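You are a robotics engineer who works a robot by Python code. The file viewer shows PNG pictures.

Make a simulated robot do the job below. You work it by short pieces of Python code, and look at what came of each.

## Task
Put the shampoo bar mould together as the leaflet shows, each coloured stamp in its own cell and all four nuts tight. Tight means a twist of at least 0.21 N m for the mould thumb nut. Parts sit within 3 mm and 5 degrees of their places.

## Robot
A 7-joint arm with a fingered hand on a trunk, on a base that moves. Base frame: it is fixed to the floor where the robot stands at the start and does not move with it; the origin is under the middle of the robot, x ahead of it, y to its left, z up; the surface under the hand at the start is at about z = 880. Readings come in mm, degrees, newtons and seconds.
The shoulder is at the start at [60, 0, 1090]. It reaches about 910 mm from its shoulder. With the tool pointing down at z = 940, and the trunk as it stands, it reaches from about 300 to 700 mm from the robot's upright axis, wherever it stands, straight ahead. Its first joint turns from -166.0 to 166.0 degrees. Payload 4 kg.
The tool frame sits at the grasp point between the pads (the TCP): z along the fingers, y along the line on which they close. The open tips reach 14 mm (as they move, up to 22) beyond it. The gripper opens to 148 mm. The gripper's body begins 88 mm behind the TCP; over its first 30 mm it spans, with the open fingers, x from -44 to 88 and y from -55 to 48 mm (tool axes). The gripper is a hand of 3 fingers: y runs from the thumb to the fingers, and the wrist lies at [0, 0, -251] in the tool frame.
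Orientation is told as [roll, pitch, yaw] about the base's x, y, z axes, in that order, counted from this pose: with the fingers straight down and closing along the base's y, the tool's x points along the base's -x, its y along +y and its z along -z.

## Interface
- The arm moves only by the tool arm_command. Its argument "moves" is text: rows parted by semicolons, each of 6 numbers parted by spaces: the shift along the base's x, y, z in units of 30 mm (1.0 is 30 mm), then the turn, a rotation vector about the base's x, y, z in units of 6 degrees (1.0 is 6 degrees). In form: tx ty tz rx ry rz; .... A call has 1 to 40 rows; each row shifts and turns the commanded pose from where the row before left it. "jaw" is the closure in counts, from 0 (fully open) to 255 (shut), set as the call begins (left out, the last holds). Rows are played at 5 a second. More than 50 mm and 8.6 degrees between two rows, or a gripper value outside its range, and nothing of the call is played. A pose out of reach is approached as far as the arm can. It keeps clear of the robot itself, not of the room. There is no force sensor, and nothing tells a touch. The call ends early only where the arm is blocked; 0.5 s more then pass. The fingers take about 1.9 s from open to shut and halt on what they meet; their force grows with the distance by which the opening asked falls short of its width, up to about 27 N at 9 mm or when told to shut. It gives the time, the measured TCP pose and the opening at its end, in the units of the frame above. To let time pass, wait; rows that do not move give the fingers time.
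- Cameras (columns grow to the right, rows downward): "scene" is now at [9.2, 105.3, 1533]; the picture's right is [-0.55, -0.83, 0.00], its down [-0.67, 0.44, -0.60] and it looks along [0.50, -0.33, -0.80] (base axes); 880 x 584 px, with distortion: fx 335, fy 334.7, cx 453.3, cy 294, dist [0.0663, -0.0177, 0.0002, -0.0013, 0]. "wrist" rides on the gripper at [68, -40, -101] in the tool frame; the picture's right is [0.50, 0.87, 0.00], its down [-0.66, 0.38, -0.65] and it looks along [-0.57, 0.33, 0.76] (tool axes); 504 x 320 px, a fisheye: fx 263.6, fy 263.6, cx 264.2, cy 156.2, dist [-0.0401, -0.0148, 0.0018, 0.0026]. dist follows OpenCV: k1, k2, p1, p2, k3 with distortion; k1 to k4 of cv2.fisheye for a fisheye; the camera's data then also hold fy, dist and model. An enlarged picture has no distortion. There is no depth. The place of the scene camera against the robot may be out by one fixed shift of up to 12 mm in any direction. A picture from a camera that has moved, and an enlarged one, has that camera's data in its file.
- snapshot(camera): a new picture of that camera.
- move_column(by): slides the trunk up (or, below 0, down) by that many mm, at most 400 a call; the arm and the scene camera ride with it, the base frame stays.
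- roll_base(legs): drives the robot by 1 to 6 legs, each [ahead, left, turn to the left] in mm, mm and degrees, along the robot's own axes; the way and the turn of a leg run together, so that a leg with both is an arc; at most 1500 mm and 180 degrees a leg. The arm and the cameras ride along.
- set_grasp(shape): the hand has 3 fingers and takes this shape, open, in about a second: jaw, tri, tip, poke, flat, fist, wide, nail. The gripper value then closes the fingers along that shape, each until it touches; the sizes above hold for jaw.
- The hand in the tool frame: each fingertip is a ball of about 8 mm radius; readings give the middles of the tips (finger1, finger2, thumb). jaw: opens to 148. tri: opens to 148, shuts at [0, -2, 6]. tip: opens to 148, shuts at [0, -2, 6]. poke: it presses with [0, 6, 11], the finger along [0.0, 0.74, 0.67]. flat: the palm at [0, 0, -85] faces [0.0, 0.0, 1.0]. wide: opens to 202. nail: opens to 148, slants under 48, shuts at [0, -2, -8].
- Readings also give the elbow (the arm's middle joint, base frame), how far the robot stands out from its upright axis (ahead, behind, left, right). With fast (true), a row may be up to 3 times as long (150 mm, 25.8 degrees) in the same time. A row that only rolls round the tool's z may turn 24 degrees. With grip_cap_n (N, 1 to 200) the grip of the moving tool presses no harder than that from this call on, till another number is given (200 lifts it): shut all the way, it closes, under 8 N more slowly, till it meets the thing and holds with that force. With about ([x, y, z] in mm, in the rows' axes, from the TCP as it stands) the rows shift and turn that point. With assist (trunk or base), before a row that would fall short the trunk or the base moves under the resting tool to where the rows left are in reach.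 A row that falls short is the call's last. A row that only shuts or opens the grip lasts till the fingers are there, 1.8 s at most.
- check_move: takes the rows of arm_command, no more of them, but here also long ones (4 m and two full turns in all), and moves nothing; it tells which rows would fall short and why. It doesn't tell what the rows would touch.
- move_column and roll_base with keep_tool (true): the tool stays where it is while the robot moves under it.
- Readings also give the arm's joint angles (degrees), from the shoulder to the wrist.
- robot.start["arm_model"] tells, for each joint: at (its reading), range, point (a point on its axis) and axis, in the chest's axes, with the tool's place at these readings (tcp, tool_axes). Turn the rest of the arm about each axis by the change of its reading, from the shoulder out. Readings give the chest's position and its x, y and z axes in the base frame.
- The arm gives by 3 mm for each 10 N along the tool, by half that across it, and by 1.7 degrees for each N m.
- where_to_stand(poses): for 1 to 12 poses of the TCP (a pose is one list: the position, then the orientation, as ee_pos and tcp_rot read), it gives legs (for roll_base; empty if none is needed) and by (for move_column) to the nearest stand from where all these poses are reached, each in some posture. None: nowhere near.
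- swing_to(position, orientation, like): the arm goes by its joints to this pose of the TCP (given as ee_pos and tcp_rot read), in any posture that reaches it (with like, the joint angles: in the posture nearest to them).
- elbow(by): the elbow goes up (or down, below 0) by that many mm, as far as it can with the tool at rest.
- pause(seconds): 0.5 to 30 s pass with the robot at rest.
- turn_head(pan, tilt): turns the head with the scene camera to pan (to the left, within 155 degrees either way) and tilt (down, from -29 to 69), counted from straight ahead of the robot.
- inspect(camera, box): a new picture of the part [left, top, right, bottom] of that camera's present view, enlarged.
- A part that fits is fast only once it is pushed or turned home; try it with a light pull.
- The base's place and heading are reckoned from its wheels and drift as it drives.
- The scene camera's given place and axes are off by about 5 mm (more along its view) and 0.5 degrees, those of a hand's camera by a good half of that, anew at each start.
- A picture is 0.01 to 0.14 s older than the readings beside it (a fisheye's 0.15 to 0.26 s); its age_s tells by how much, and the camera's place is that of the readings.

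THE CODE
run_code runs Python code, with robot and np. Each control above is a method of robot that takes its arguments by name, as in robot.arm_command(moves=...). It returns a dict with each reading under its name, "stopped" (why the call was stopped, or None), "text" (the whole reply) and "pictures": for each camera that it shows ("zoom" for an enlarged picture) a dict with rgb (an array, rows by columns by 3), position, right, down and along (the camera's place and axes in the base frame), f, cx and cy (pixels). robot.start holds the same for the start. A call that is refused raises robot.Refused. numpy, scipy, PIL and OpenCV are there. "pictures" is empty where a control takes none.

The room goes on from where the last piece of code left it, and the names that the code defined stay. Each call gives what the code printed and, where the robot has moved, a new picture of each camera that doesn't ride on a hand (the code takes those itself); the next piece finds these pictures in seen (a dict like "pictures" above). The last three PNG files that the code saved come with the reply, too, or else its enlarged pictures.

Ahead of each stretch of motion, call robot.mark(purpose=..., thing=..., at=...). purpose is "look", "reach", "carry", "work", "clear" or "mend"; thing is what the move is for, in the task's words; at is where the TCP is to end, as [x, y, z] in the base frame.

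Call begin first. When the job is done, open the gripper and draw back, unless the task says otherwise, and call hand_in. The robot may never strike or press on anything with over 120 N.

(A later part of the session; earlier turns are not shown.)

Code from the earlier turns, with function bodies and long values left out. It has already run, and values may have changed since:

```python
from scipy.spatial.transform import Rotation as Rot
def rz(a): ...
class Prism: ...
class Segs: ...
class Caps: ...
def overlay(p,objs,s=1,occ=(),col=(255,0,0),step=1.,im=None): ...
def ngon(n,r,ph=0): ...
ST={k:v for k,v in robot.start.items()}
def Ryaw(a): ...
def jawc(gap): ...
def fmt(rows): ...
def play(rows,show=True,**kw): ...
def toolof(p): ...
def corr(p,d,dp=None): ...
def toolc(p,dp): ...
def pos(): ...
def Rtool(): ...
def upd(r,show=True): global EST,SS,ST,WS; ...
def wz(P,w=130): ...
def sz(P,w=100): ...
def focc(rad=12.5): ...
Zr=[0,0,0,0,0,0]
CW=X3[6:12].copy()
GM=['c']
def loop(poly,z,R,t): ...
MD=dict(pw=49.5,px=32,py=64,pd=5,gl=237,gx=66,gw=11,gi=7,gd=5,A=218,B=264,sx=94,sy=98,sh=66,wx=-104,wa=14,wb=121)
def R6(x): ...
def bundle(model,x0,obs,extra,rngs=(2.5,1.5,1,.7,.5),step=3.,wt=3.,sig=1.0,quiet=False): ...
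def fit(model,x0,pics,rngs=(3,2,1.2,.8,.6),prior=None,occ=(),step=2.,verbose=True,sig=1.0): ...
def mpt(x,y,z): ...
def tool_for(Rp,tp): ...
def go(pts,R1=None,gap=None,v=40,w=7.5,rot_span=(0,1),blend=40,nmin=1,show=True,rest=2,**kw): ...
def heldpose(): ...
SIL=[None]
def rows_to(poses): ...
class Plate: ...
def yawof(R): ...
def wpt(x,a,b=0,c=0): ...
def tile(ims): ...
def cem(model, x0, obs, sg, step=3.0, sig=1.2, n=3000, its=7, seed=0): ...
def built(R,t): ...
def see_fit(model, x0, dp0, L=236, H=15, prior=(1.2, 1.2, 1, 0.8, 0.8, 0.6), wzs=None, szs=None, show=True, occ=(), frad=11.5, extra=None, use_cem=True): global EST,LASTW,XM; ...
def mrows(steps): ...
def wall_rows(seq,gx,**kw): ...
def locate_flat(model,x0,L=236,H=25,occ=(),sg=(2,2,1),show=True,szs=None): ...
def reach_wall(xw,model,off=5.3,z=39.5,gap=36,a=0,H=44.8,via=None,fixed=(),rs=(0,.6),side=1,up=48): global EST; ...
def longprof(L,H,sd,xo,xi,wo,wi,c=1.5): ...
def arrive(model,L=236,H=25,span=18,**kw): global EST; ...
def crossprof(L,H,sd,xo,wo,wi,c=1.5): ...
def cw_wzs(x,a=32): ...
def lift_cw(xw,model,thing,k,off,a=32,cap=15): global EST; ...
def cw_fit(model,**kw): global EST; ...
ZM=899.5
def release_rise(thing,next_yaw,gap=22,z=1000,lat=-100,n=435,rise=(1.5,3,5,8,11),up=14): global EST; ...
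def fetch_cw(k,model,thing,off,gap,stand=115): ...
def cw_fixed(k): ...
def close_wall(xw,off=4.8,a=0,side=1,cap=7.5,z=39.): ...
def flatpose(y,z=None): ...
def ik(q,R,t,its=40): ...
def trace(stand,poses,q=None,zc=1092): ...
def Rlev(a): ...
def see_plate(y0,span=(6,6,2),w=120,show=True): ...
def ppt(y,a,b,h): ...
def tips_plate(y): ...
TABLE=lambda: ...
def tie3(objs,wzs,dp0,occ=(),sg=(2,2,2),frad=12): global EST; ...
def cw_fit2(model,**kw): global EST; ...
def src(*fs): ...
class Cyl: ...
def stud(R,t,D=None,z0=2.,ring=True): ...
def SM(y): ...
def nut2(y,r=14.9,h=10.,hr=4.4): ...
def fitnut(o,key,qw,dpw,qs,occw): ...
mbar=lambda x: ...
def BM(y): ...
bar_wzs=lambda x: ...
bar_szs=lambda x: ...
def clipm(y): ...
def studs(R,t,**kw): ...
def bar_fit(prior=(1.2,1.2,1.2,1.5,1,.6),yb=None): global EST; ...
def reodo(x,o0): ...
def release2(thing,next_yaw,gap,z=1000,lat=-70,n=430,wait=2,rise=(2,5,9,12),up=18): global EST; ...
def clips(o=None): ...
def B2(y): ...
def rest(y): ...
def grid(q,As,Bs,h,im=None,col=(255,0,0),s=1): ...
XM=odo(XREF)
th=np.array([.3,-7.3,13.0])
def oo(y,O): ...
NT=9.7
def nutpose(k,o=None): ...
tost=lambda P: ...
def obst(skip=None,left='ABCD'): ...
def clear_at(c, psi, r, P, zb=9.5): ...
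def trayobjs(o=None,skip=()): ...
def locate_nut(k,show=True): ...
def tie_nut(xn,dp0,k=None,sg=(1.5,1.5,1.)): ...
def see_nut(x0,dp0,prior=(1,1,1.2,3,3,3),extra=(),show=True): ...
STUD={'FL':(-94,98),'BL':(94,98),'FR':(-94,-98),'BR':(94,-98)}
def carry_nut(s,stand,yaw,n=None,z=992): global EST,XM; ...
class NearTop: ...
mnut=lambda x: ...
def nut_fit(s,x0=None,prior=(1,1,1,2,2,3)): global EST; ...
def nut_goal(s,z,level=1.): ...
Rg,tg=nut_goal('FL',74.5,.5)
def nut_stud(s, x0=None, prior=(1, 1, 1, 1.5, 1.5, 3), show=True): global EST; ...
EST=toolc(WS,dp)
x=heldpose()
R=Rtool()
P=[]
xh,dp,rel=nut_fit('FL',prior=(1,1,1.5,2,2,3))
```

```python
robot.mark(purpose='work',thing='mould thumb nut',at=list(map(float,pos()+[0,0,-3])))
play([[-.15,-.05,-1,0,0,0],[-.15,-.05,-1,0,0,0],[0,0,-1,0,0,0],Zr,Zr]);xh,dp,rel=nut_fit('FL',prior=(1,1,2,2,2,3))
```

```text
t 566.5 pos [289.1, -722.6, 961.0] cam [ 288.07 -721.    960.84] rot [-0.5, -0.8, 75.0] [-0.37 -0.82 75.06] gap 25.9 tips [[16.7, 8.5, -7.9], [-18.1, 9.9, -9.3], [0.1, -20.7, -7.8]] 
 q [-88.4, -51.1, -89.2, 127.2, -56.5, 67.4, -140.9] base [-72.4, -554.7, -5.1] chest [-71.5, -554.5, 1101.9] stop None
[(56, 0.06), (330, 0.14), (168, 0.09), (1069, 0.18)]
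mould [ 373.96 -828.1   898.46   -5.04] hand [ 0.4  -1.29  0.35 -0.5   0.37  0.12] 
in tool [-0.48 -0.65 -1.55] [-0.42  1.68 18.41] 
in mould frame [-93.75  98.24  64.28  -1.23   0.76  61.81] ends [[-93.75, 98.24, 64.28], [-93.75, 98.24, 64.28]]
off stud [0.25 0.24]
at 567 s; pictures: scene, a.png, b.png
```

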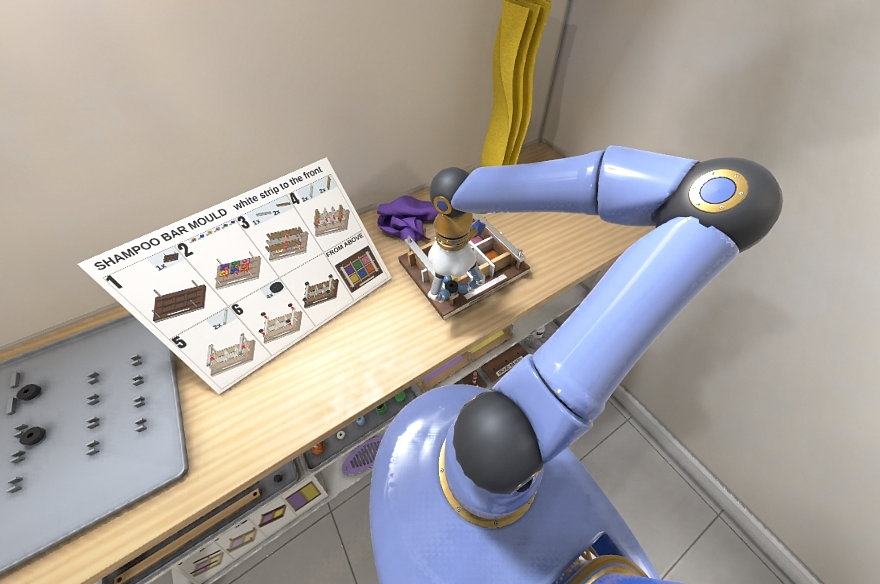

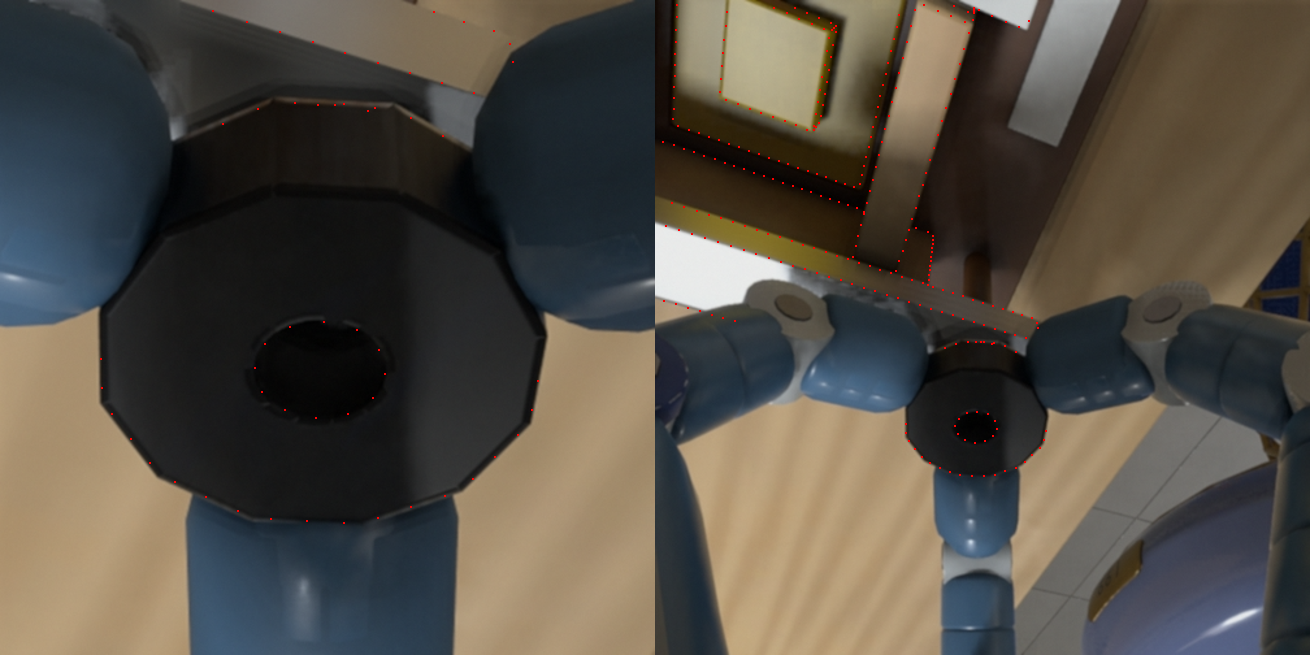

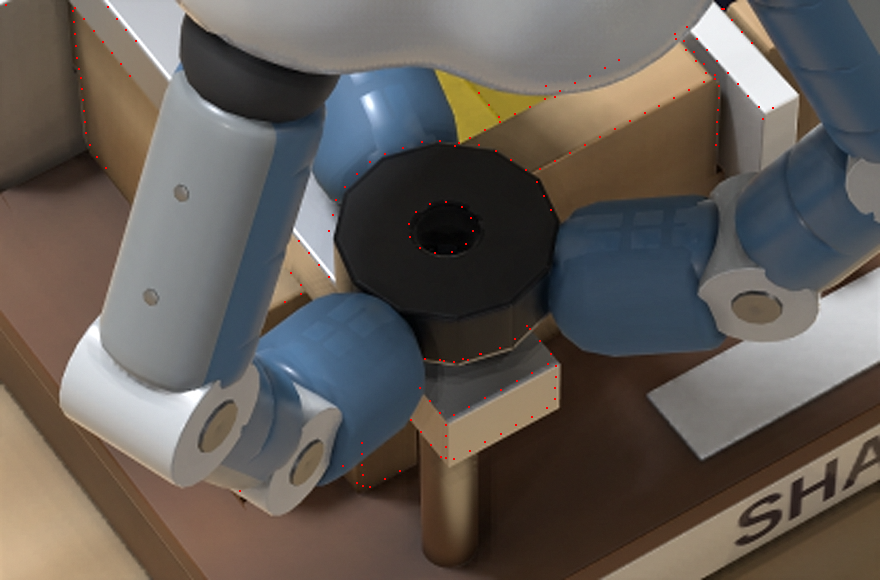

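```python
play([[0,0,-1.3,0,0,0]]*4+[Zr,Zr]);xh,dp,rel=nut_fit('FL',prior=(1,1,2.5,2,2,3))
```

```text
t 568.0 pos [289.8, -722.4, 954.5] cam [ 288.89 -722.2   956.46] rot [-0.5, -0.8, 75.0] [-0.51 -0.84 74.94] gap 26.0 tips [[18.3, 8.6, -9.0], [-17.3, 9.5, -9.7], [0.0, -20.5, -8.6]] 
 q [-88.8, -51.3, -89.9, 127.5, -57.1, 66.9, -140.6] base [-72.4, -554.7, -5.1] chest [-71.6, -554.4, 1101.9] stop None
[(61, 0.07), (278, 0.13), (162, 0.1), (1045, 0.18)]
mould [ 374.18 -828.01  898.38   -5.04] hand [-0.62 -0.16  0.24 -0.53  0.46  0.21] 
in tool [-0.57 -0.65 -1.92] [-0.23  1.45 18.64] 
in mould frame [-94.13  98.14  60.24  -1.12   0.45  61.54] ends [[-94.13, 98.14, 60.24], [-94.13, 98.14, 60.24]]
off stud [-0.13  0.14]
at 568 s; pictures: scene, a.png, b.png
```

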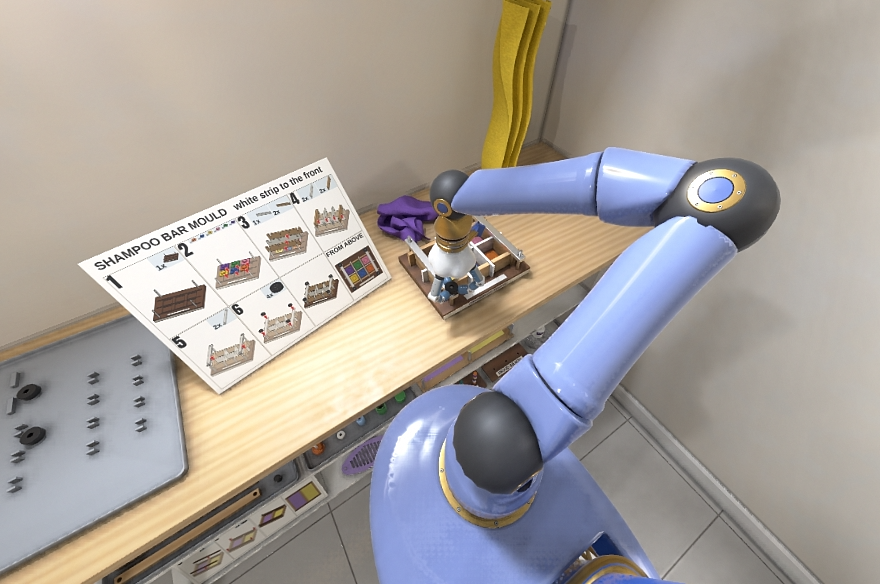

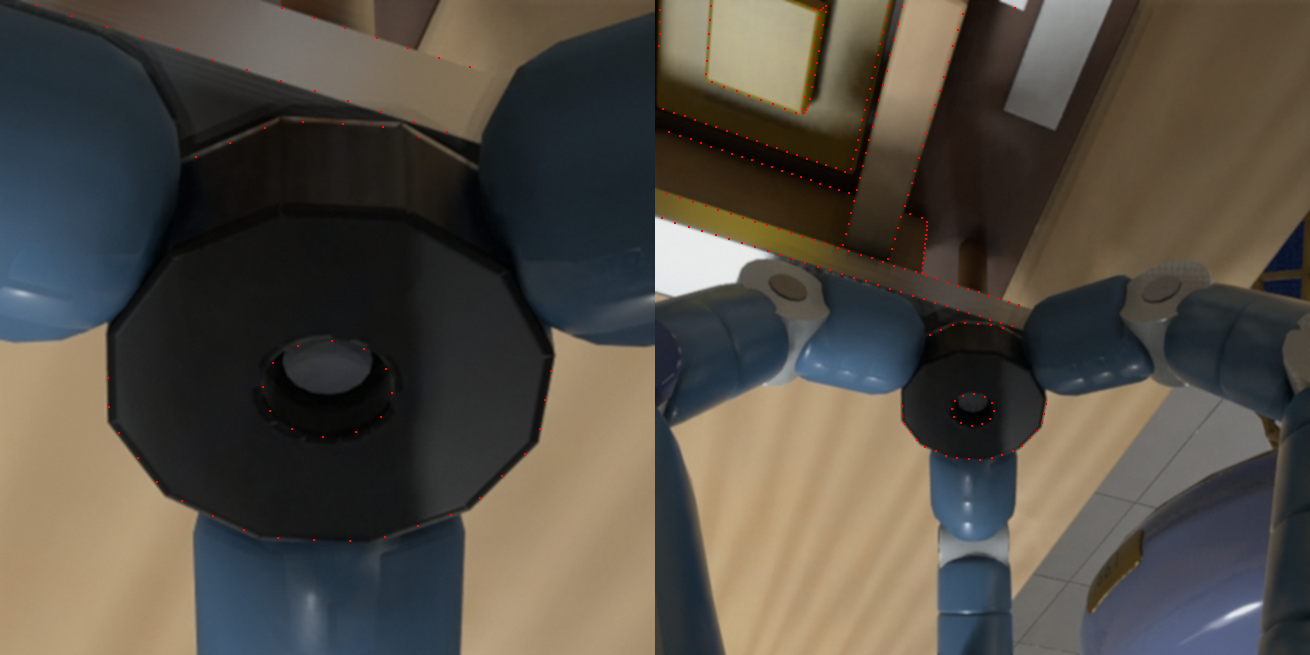

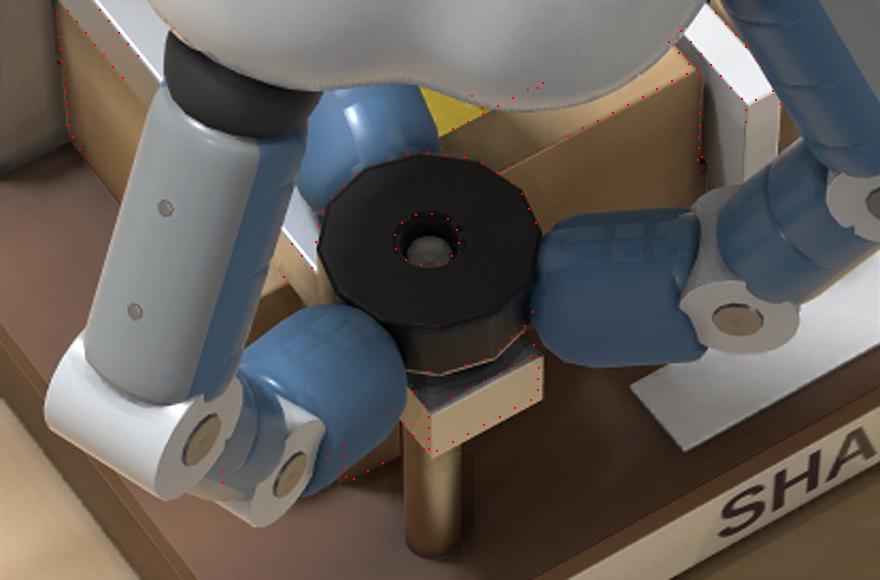

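```python
class NutOn:
    # nut on its stud; the stud's top is seen through the hole
    def __init__(s,x,dz): s.R=R6(x);s.t=np.array(x[:3],float);s.zs=dz;s.p=Prism(ngon(12,15.),.1,NT,s.R,s.t,vert=False);s.n=NearTop(s.R,s.t)
    def segs(s): return np.concatenate([s.p.segs(),loop(ngon(12,4.45),NT+.1,s.R,s.t),loop(ngon(12,3.02),s.zs,s.R,s.t)])
    def hides(s,X,C):
        Xl=(X-s.t)@s.R;c=(C-s.t)@s.R;rr=np.hypot(Xl[:,0],Xl[:,1]);inn=rr<3.2;k=(NT-Xl[:,2])/(c[2]-Xl[:,2]);Q=Xl+(c-Xl)*k[:,None]
        h=s.p.hides(X,C)|s.n.hides(X,C);h[inn]=((Xl[:,2]<NT)&(np.hypot(Q[:,0],Q[:,1])>3.9))[inn]
        if s.zs>NT-1: h|=(rr>3.9)&(rr<4.6)&Caps(s.t+s.R@[0,0,NT-2],s.t+s.R@[0,0,s.zs-2],4.1).hides(X+(C-X)*.004,C)
        return h
def nut_h(s,z0,yaw0,span=(1.2,8),scene=True,show=True):
    # height of the nut from the stud's top in its hole; and the tool against the stud
    global EST,dp
    EST=toolc(WS,dp);P=mpt(*STUD[s],z0);O_=focc(9.8);GM[0]='h';SIL[0]=None;pw=wz(P+[0,0,5],90);ps=sz(P+[0,0,3],34)
    M=lambda y:[NutOn(np.r_[P[:2]+y[5:7],P[2]+y[0],0,0,y[1]],66.5-z0-y[0])]
    cw=lambda y:corr(pw,CW,np.r_[y[2:5],dp[3:]]);Y0=np.r_[0,yaw0,dp[:3],0,0];obs=[(cw,O_)]+([((lambda y:ps),O_)] if scene else [])
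    y=cem(M,Y0,obs,[span[0],span[1],1,1,.6,.2,.2],step=1.,n=2500)
    y,sd=bundle(M,y,obs,lambda y:(y-Y0)/np.array([2,20,1.2,1.2,.6,.3,.3]),(.7,.5,.35),.7);dp=np.r_[y[2:5],dp[3:]];EST=toolc(WS,dp)
    x=np.r_[P[:2]+y[5:7],P[2]+y[0],0,0,y[1]];tl=pos()-x[:3]
    print('nut z %.2f (sd %.2f) yaw %.1f  tool-nut'%(z0+y[0],sd[0],y[1]),tl.round(2),'tool yaw %.2f rel %.1f'%(yawof(Rtool()),(yawof(Rtool())-y[1])%30),'hand',dp[:3].round(2),'shift',y[5:7].round(2))
    if show: tile([overlay(cw(y),M(y),1.15,O_,step=1.2),overlay(ps,M(y),1,O_,step=1.2)]).save('a.png')
    return z0+y[0],y[1],tl
def tipstate():
    T=np.array(ST['fingertips']);a=(np.degrees(np.arctan2(T[:,1],T[:,0]))-[30,150,270]+180)%360-180
    return 'r',np.hypot(T[:,0],T[:,1]).round(1),'swing',a.round(1),'z',T[:,2]
def level_row(d=(0,0,0)):
    R=toolof(WS)[0];return np.r_[d,np.degrees(Rot.from_matrix(Ryaw(yawof(R))@R.T).as_rotvec())]
def roll(a,w=23.5):
    n=int(np.ceil(abs(a)/w-1e-9));sp=np.ones(n+1 if n>2 else n)
    if n>2: sp[0]=sp[-1]=.5
    return [[0,0,0,0,0,a*k/sp.sum()] for k in sp]
zn,yn,tl=nut_h('FL',60.2,xh[5]);print(tipstate())
rows=[level_row([-tl[0],-tl[1],0])]+roll(-330)+[Zr,Zr]
print(robot.check_move(moves=fmt(np.array(rows,float)))['text'])
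```

```text
[(146, 0.08), (140, 0.07)]
nut z 59.65 (sd 0.14) yaw 56.3  tool-nut [-0.78 -0.5  -1.91] tool yaw 75.15 rel 18.8 hand [-0.43 -0.53 -0.35] shift [ 0.09 -0.09]
('r', array([20.2, 19.7, 20.5]), 'swing', array([-4.8,  1.2,  0. ]), 'z', array([-9. , -9.7, -8.6]))
every row is in reach
fingertips at the last pose, as now bent (base frame): [[286.0, -742.0, 965.0], [276.0, -708.0, 965.0], [311.0, -717.0, 965.0]]
at 568 s; pictures: scene, a.png
```

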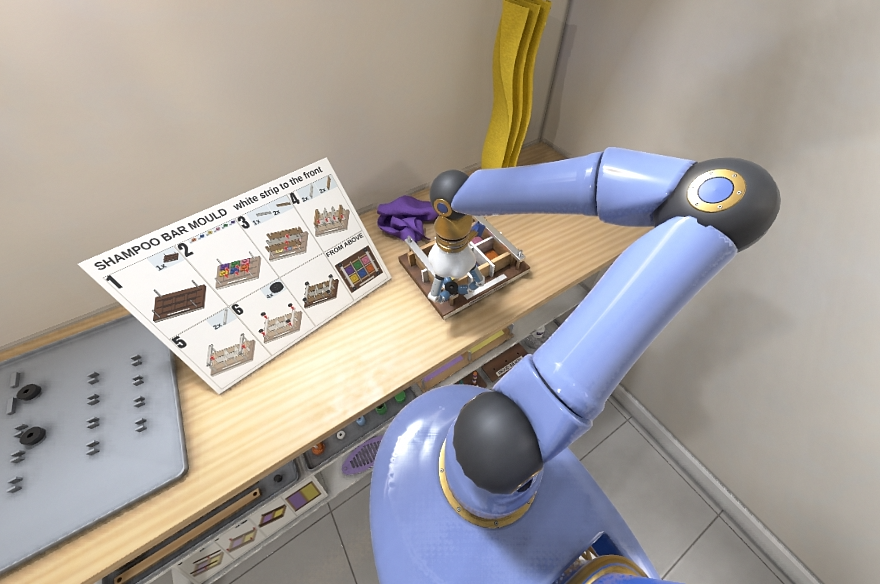

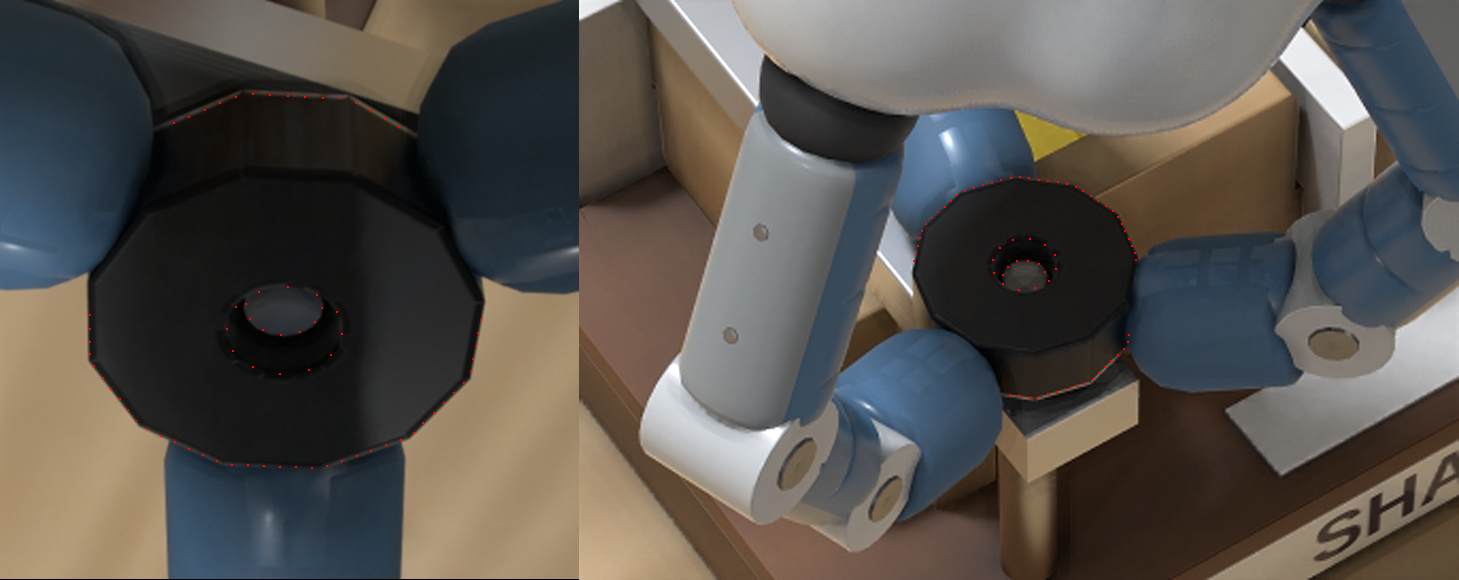

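```python
rows=[level_row([-tl[0]*.8,-tl[1]*.8,-.7])]+roll(-330)+[Zr,Zr]
play(rows,jaw=255,grip_cap_n=7);print(tipstate(),ST["joints allow a turn about the tool's z of"])
zn,yn,tl=nut_h('FL',zn-1,yn-330,span=(1.5,8))
```

```text
t 572.1 pos [290.0, -723.1, 954.1] cam [ 290.06 -722.3   955.55] rot [0.0, -0.2, 104.7] [  0.12  -0.22 104.56] gap 25.8 tips [[17.5, 10.1, -9.2], [-17.3, 9.5, -9.7], [0.0, -20.5, -8.6]] 
 q [-113.9, -16.1, -132.2, 127.1, -17.3, 43.5, 153.7] base [-72.4, -554.7, -5.1] chest [-71.7, -554.6, 1102.1] stop None
('r', array([20.2, 19.7, 20.5]), 'swing', array([-0. ,  1.2,  0. ]), 'z', array([-9.2, -9.7, -8.6])) [20.0, -360.0]
[(152, 0.06), (48, 0.05)]
nut z 58.47 (sd 0.17) yaw -271.1  tool-nut [-0.12 -0.31 -2.17] tool yaw 104.77 rel 15.8 hand [-1.27 -0.29 -0.87] shift [-0.24 -0.16]
at 572 s; pictures: scene, a.png
```

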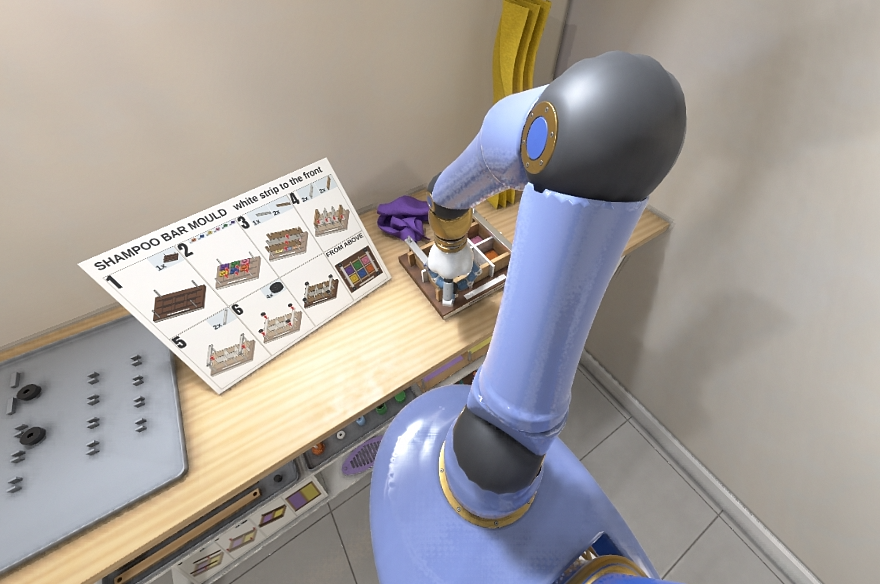

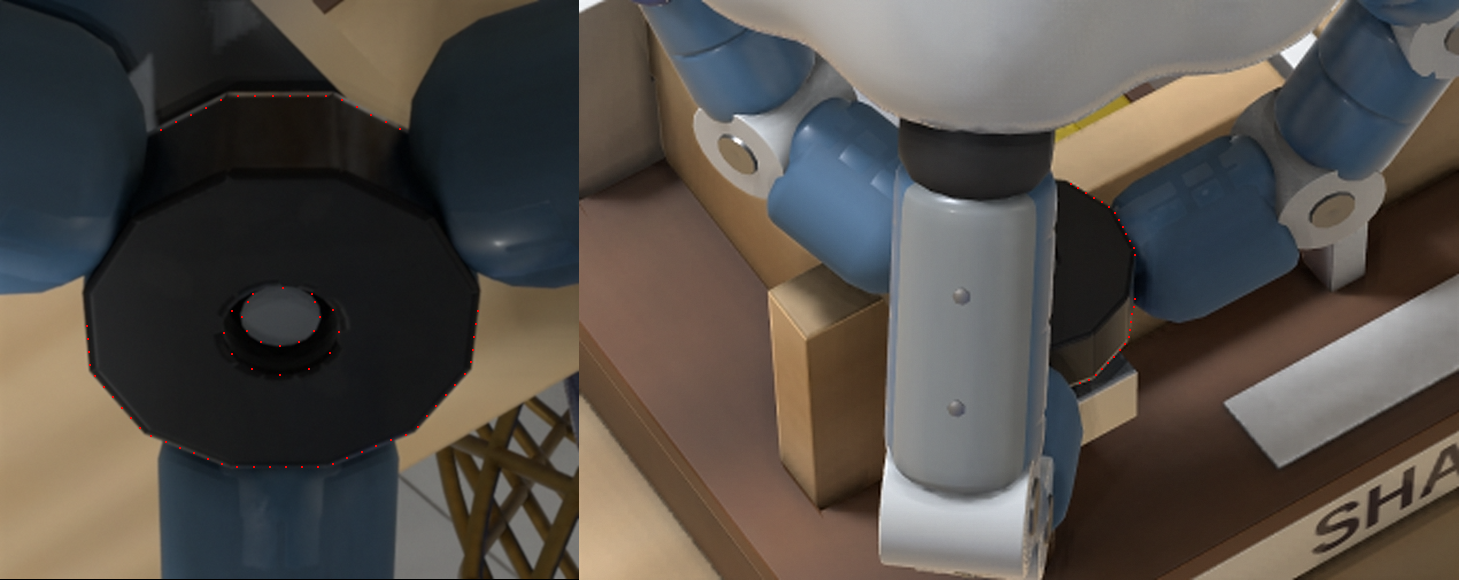

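```python
def back(s,zn,yn,a=360,gap=37,show=True):
    play([Zr]+roll(a)+[Zr,Zr],jaw=jawc(gap),show=False);print('q',ST['joint angles'],'allow',ST["joints allow a turn about the tool's z of"],'tilt',ST['tcp_rot'][:2])
    return nut_h(s,zn,yn,span=(.4,3),show=show)
def stroke(s,zn,yn,tl,a=360,zrel=-2.5,cap=7,show=True,w=23.5):
    rel=(yawof(Rtool())-yn)%30;r0=level_row([-tl[0],-tl[1],zrel-tl[2]]);r0[5]+=np.clip(15-rel,-6,6)
    play([r0,Zr,Zr]+roll(-a,w)+[Zr,Zr],jaw=255,grip_cap_n=cap,show=False);print('q',ST['joint angles'],tipstate())
    return nut_h(s,zn-1.25*a/360,yn-a+2,span=(.8,6),show=show)
zn,yn,tl=back('FL',zn,yn)
```

```text
q [-91.7, -70.1, -81.1, 127.0, -68.6, 85.1, -161.0] allow [360.0, -10.0] tilt [0.2, -0.2]
[(179, 0.03), (55, 0.05)]
nut z 58.51 (sd 0.17) yaw -270.9  tool-nut [ 0.13  0.08 -2.69] tool yaw 105.18 rel 16.1 hand [-1.77 -0.08 -0.83] shift [-0.21 -0.12]
at 577 s; pictures: scene, a.png
```

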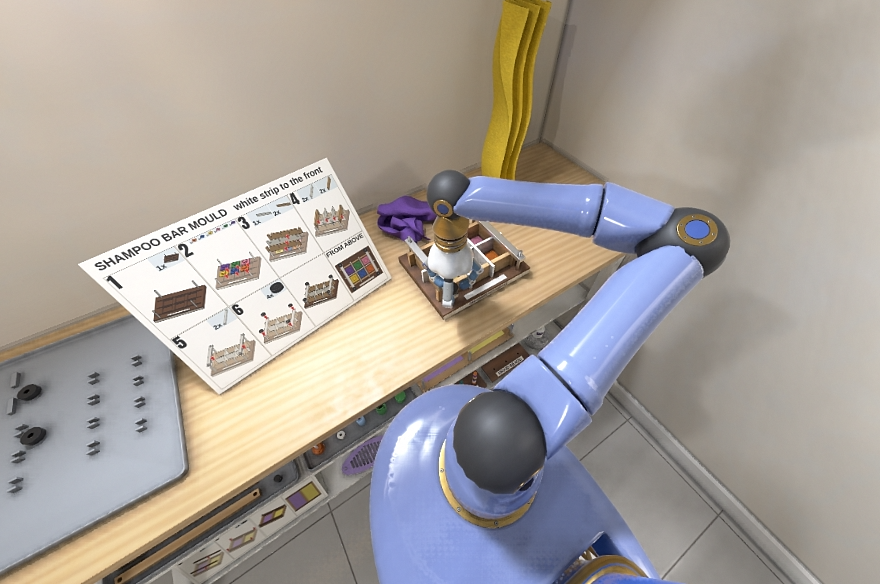

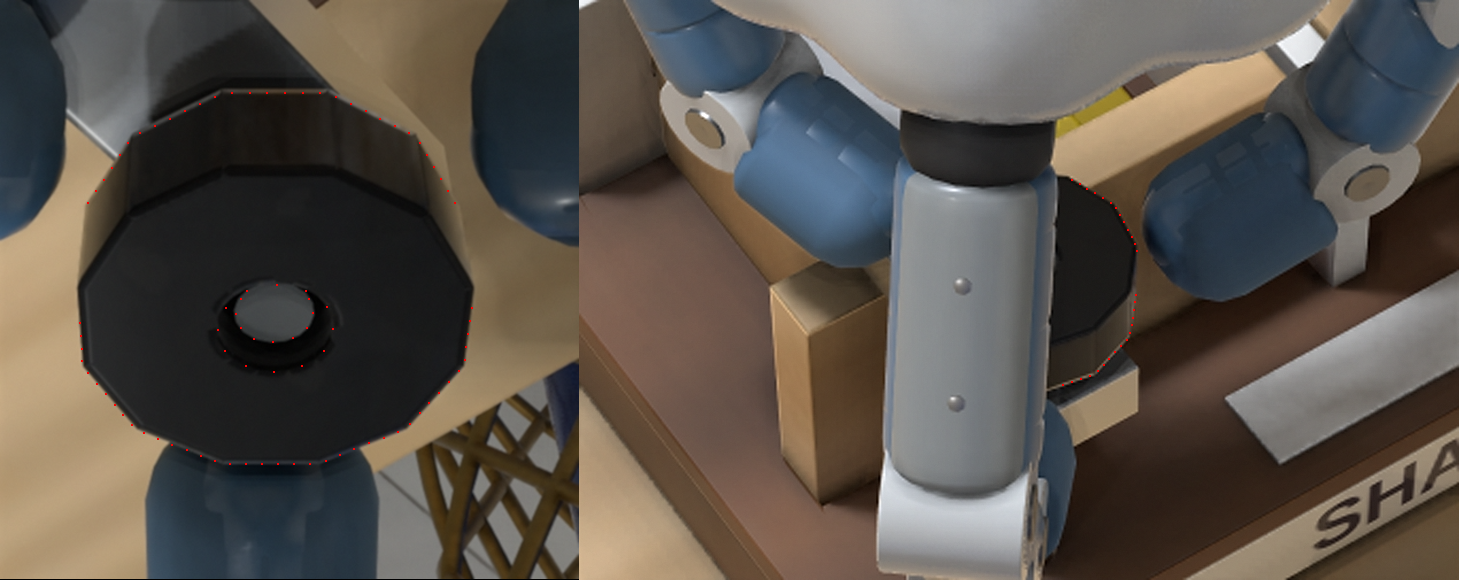

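```python
print(ST['elbow'])
zn,yn,tl=stroke('FL',zn,yn,tl,350,zrel=-2.8)
zn,yn,tl=back('FL',zn,yn,330)
zn,yn,tl=stroke('FL',zn,yn,tl,330,zrel=-2.6)
```

```text
[3.1, -876.8, 1222.4]
q [-112.3, -16.5, -130.3, 127.5, -18.7, 43.0, 146.2] ('r', array([20.9, 20.9, 19.9]), 'swing', array([-1.7, -2.7,  0.3]), 'z', array([-8.4, -8.3, -9.9]))
[(158, 0.06), (39, 0.1)]
nut z 57.39 (sd 0.15) yaw -617.1  tool-nut [ 0.44 -0.31 -2.28] tool yaw 113.75 rel 10.8 hand [-0.59 -1.74 -1.76] shift [-0.2   0.02]
q [-91.2, -66.9, -82.6, 127.3, -67.4, 82.0, -140.6] allow [360.0, -30.0] tilt [0.0, 0.4]
[(187, 0.04), (149, 0.07)]
nut z 57.15 (sd 0.12) yaw -616.2  tool-nut [-0.08 -0.02 -2.5 ] tool yaw 84.15 rel 10.3 hand [-1.2   0.92 -0.67] shift [-0.09 -0.13]
q [-110.7, -17.5, -128.6, 127.3, -19.5, 43.3, 141.8] ('r', array([19.5, 20.2, 20.9]), 'swing', array([2. , 3.2, 0.5]), 'z', array([-8.4, -8.2, -9.2]))
[(159, 0.05), (42, 0.07)]
nut z 56.26 (sd 0.16) yaw -944.2  tool-nut [ 0.04 -0.54 -1.78] tool yaw 118.52 rel 12.8 hand [-0.94 -0.48 -0.55] shift [0.44 0.3 ]
at 591 s; pictures: scene, a.png
```

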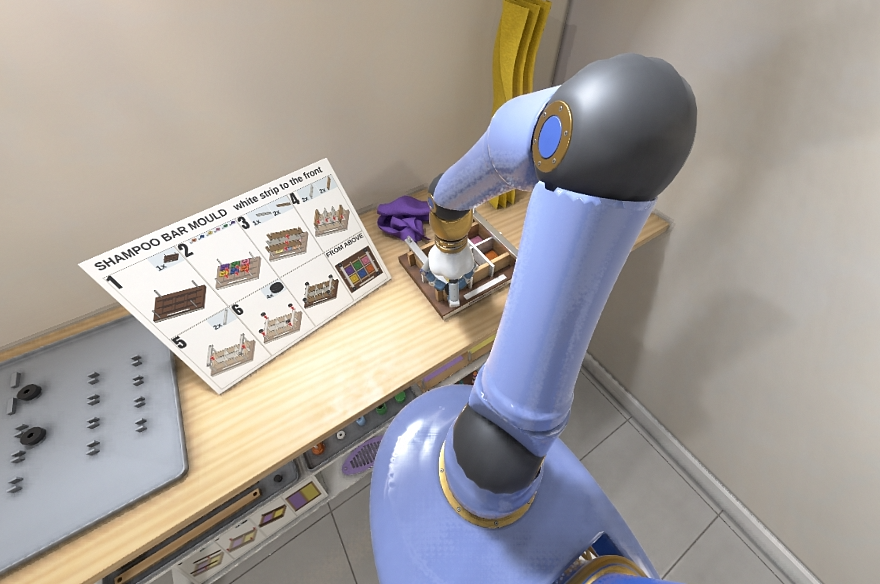

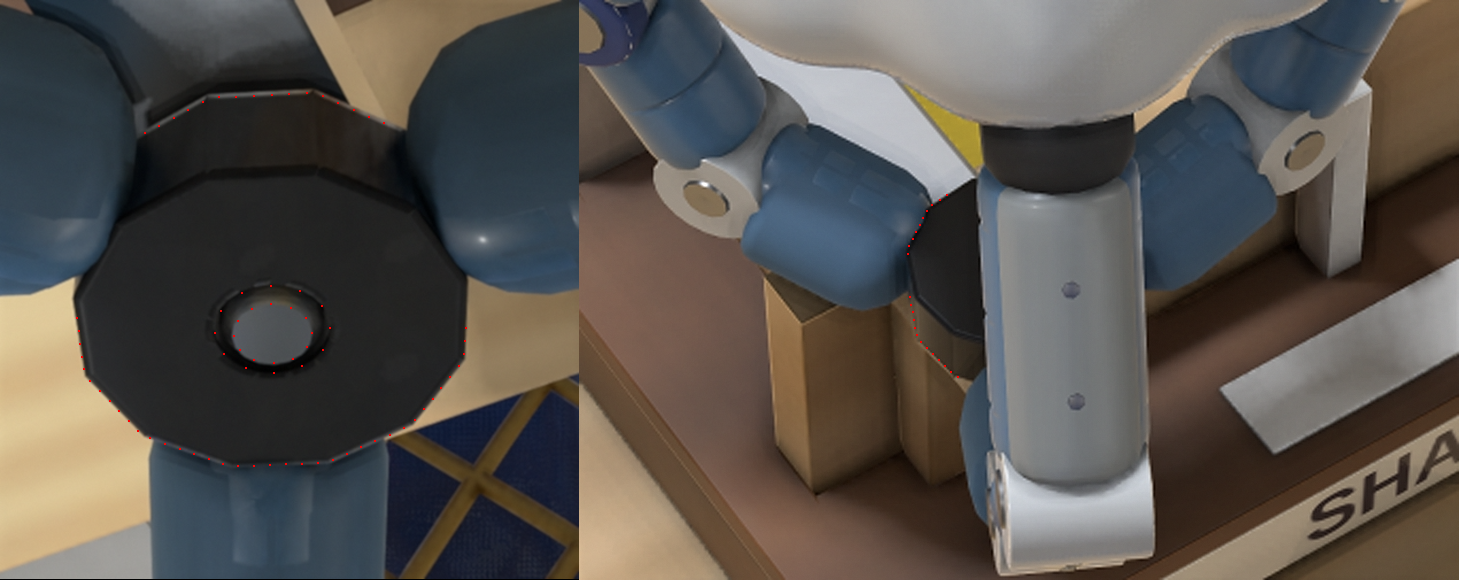

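```python
zn,yn,tl=back('FL',zn,yn,330)
zn,yn,tl=stroke('FL',zn,yn,tl,180,zrel=-2.2)
def mould_now(show=True):
    global XM
    X=XM.copy();ps=[sz(mpt(60,70,30),90),sz(mpt(20,-60,30),110)];O_=focc(14)+[Plate()];GM[0]='h';M=lambda m:built(rz(m[3]),m[:3])
    y=fit(M,X,ps,(1.5,1,.6),[3,3,.01,2],O_,3,False);print('mould moved',(y-X).round(2))
    if show: tile([overlay(q,M(y),1,O_,step=3) for q in ps]).save('b.png')
    return y
y=mould_now()
```

```text
q [-91.2, -68.8, -81.7, 127.1, -67.9, 83.3, -145.3] allow [360.0, -30.0] tilt [-0.1, -0.4]
[(185, 0.04), (136, 0.06)]
nut z 56.20 (sd 0.13) yaw -943.7  tool-nut [ 0.28  0.06 -1.1 ] tool yaw 89.07 rel 12.7 hand [-0.06 -0.29 -1.31] shift [0.25 0.36]
q [-93.6, -33.1, -103.5, 127.3, -41.9, 52.4, 10.4] ('r', array([20.7, 19.8, 19.8]), 'swing', array([-0.5,  0.3, -0.6]), 'z', array([-8.9, -7.6, -8.5]))
[(152, 0.05), (155, 0.06)]
nut z 55.56 (sd 0.11) yaw -1120.2  tool-nut [ 0.3   0.16 -2.18] tool yaw -88.98 rel 11.3 hand [-0.68  0.41 -1.45] shift [0.55 0.23]
mould moved [ 0.09  0.14 -0.   -0.22]
at 598 s; pictures: scene, a.png, b.png
```

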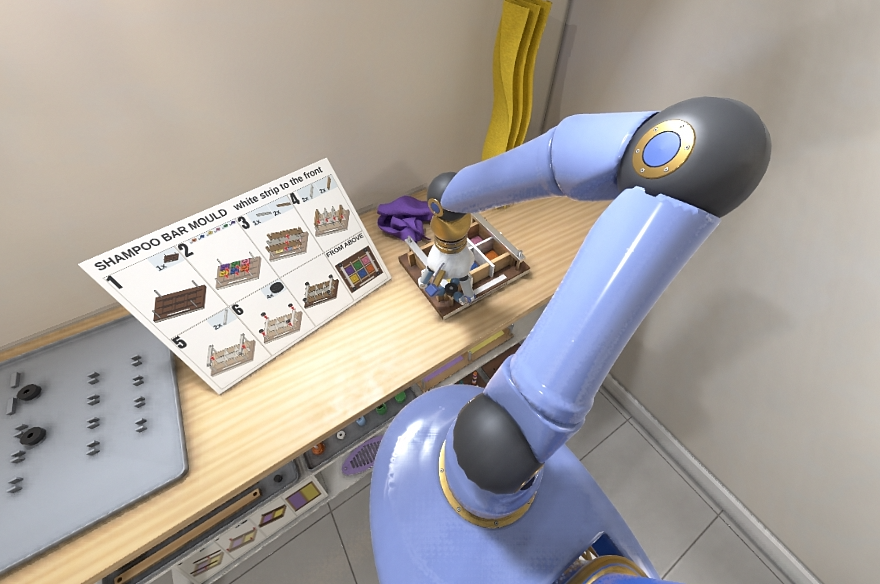

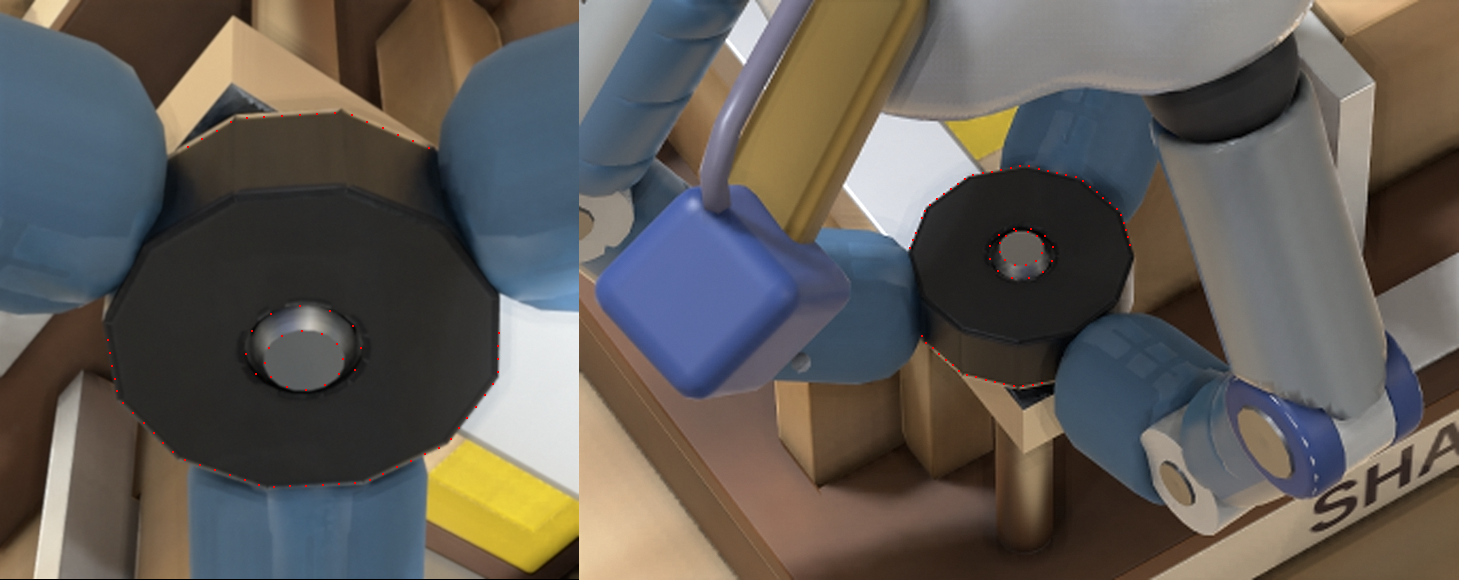

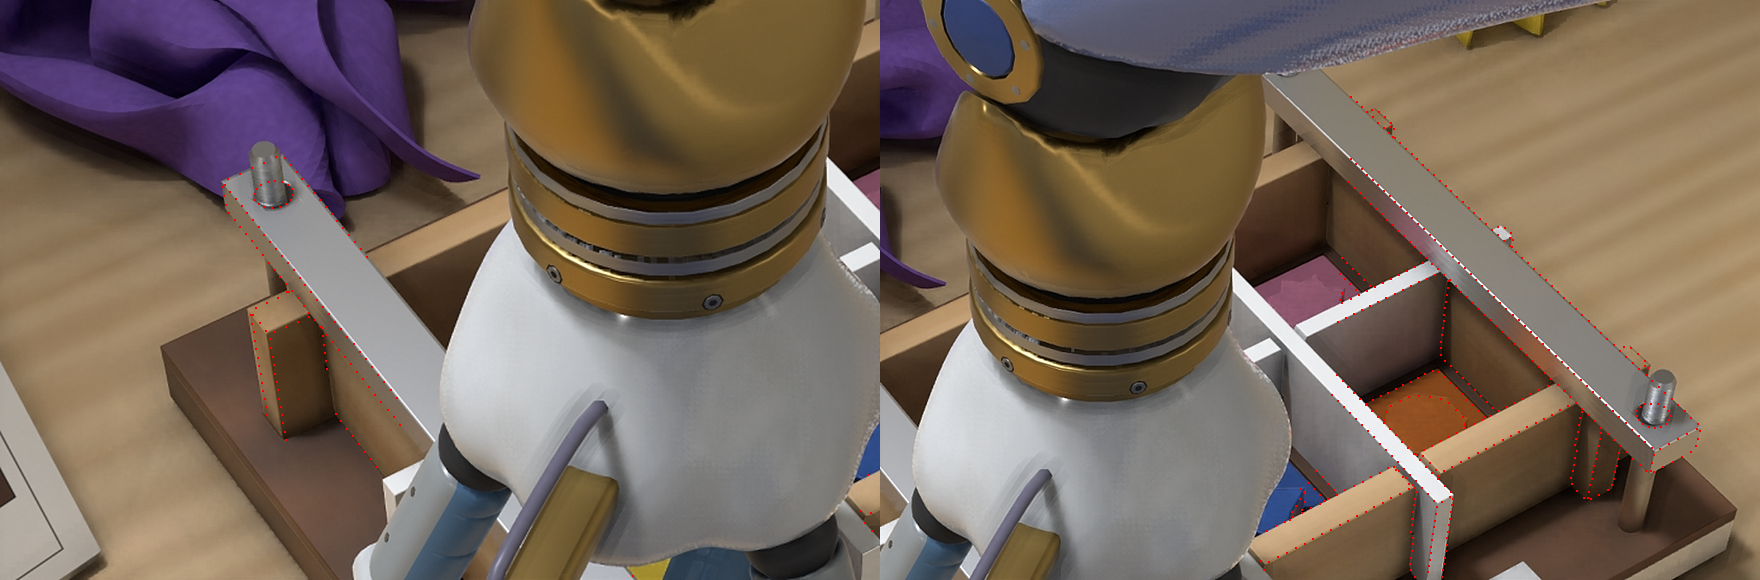

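```python
XM[2]=ZM-.5;XM=mould_now(False)
def more(s,zn,yn,a,cap=None,w=23.5,lag=0,show=True):
    kw={} if cap is None else dict(jaw=255,grip_cap_n=cap)
    y0=yawof(Rtool());play(roll(-a,w)+[Zr,Zr],show=False,**kw);print('turned %.2f'%((y0-yawof(Rtool()))%360),'q7',ST['joint angles'][6],tipstate(),ST['stopped'])
    return nut_h(s,zn-1.25*(a-lag)/360,yn-a+lag,span=(.5,7),show=show)
zn,yn,tl=more('FL',zn,yn,78)
```

```text
mould moved [-0.27  0.43 -0.   -0.24]
turned 78.20 q7 73.2 ('r', array([20.3, 19.8, 19.8]), 'swing', array([-3.7,  0.3, -0.6]), 'z', array([-8.2, -7.6, -8.5])) None
[(145, 0.05), (153, 0.06)]
nut z 55.14 (sd 0.12) yaw -1198.0  tool-nut [-0.09 -0.45 -2.15] tool yaw -166.98 rel 11.0 hand [-2.04 -0.68 -0.73] shift [-0.06 -0.06]
at 600 s; pictures: scene, a.png
```

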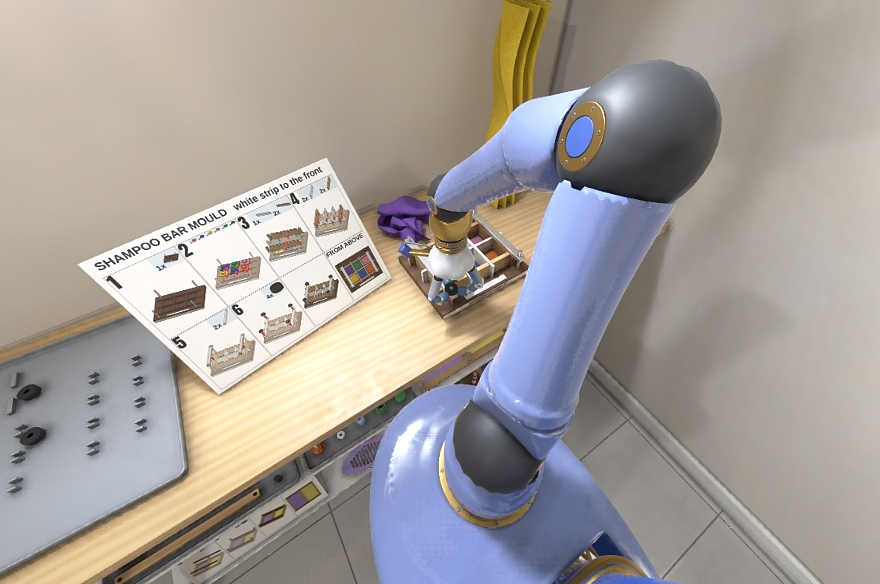

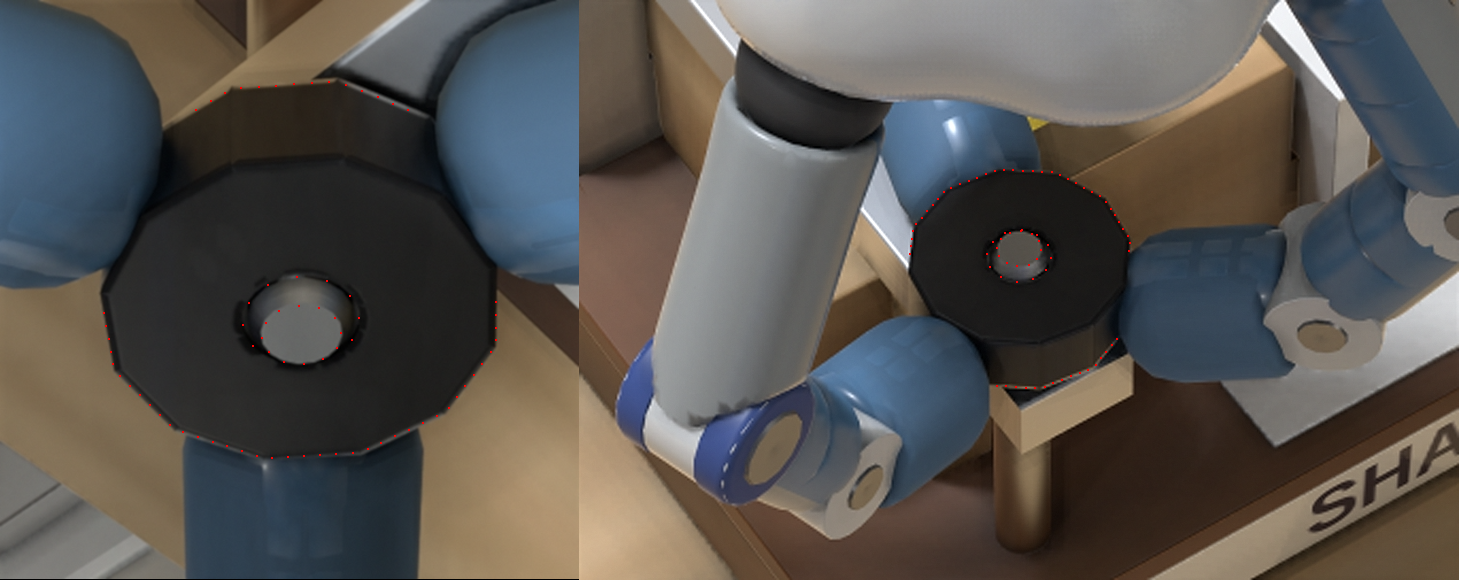

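```python
zn,yn,tl=more('FL',zn,yn,78)
```

```text
turned 78.04 q7 145.8 ('r', array([20.3, 19.8, 19.8]), 'swing', array([-3.7,  0.3, -0.6]), 'z', array([-8.2, -7.6, -8.5])) None
[(144, 0.07), (37, 0.05)]
nut z 54.87 (sd 0.16) yaw -1276.3  tool-nut [-0.98 -0.21 -2.13] tool yaw 115.20 rel 11.5 hand [-1.16  0.23 -1.55] shift [ 0.06 -0.23]
at 602 s; pictures: scene, a.png
```

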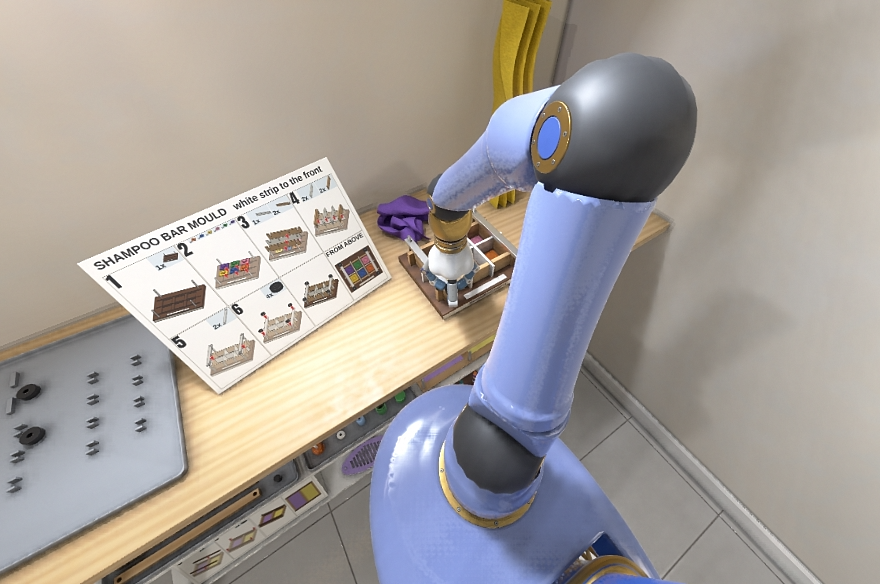

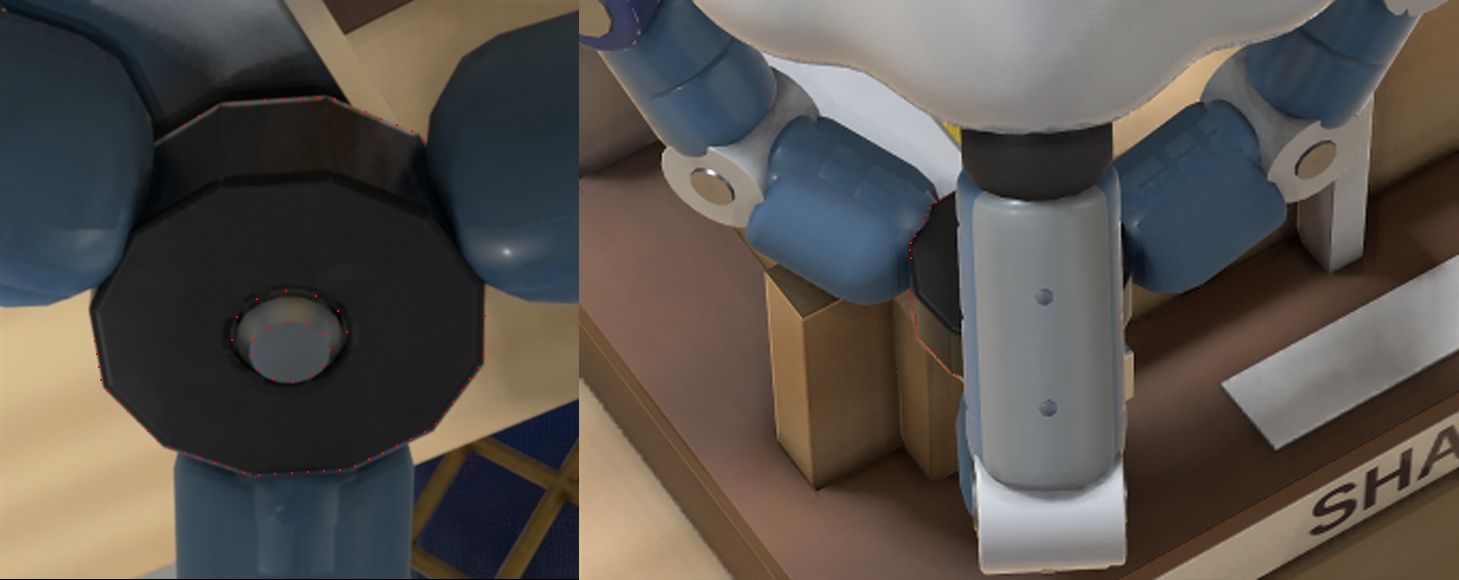

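```python
def back(s,zn,yn,a=360,gap=37,show=True,d=None):
    play([Zr]+([np.r_[d,0,0,0]] if d is not None else [])+roll(a)+[Zr,Zr],jaw=jawc(gap),show=False);print('q',ST['joint angles'],'allow',ST["joints allow a turn about the tool's z of"],'tilt',ST['tcp_rot'][:2])
    return nut_h(s,zn,yn,span=(.4,3),show=show)
zn,yn,tl=back('FL',zn,yn,273,d=[0,0,.8])
zn,yn,tl=stroke('FL',zn,yn,tl,70,zrel=-1.6)
```

```text
q [-90.9, -65.5, -83.2, 126.9, -66.0, 80.8, -85.8] allow [300.0, -90.0] tilt [0.3, 0.2]
[(173, 0.03), (176, 0.05)]
nut z 54.99 (sd 0.11) yaw -1275.6  tool-nut [-1.17 -0.53  1.02] tool yaw 28.25 rel 13.9 hand [-1.36  0.13 -1.02] shift [-0.04 -0.25]
q [-90.4, -53.7, -89.6, 127.3, -59.6, 69.4, -21.9] ('r', array([19.9, 20.2, 21.3]), 'swing', array([-4.3, -0.6,  1.3]), 'z', array([-9. , -9.6, -9.1]))
[(145, 0.05), (150, 0.07)]
nut z 54.53 (sd 0.11) yaw -1341.2  tool-nut [ 0.51  0.37 -1.9 ] tool yaw -40.80 rel 10.4 hand [-0.32 -0.26 -1.19] shift [-0.04 -0.18]
at 608 s; pictures: scene, a.png
```

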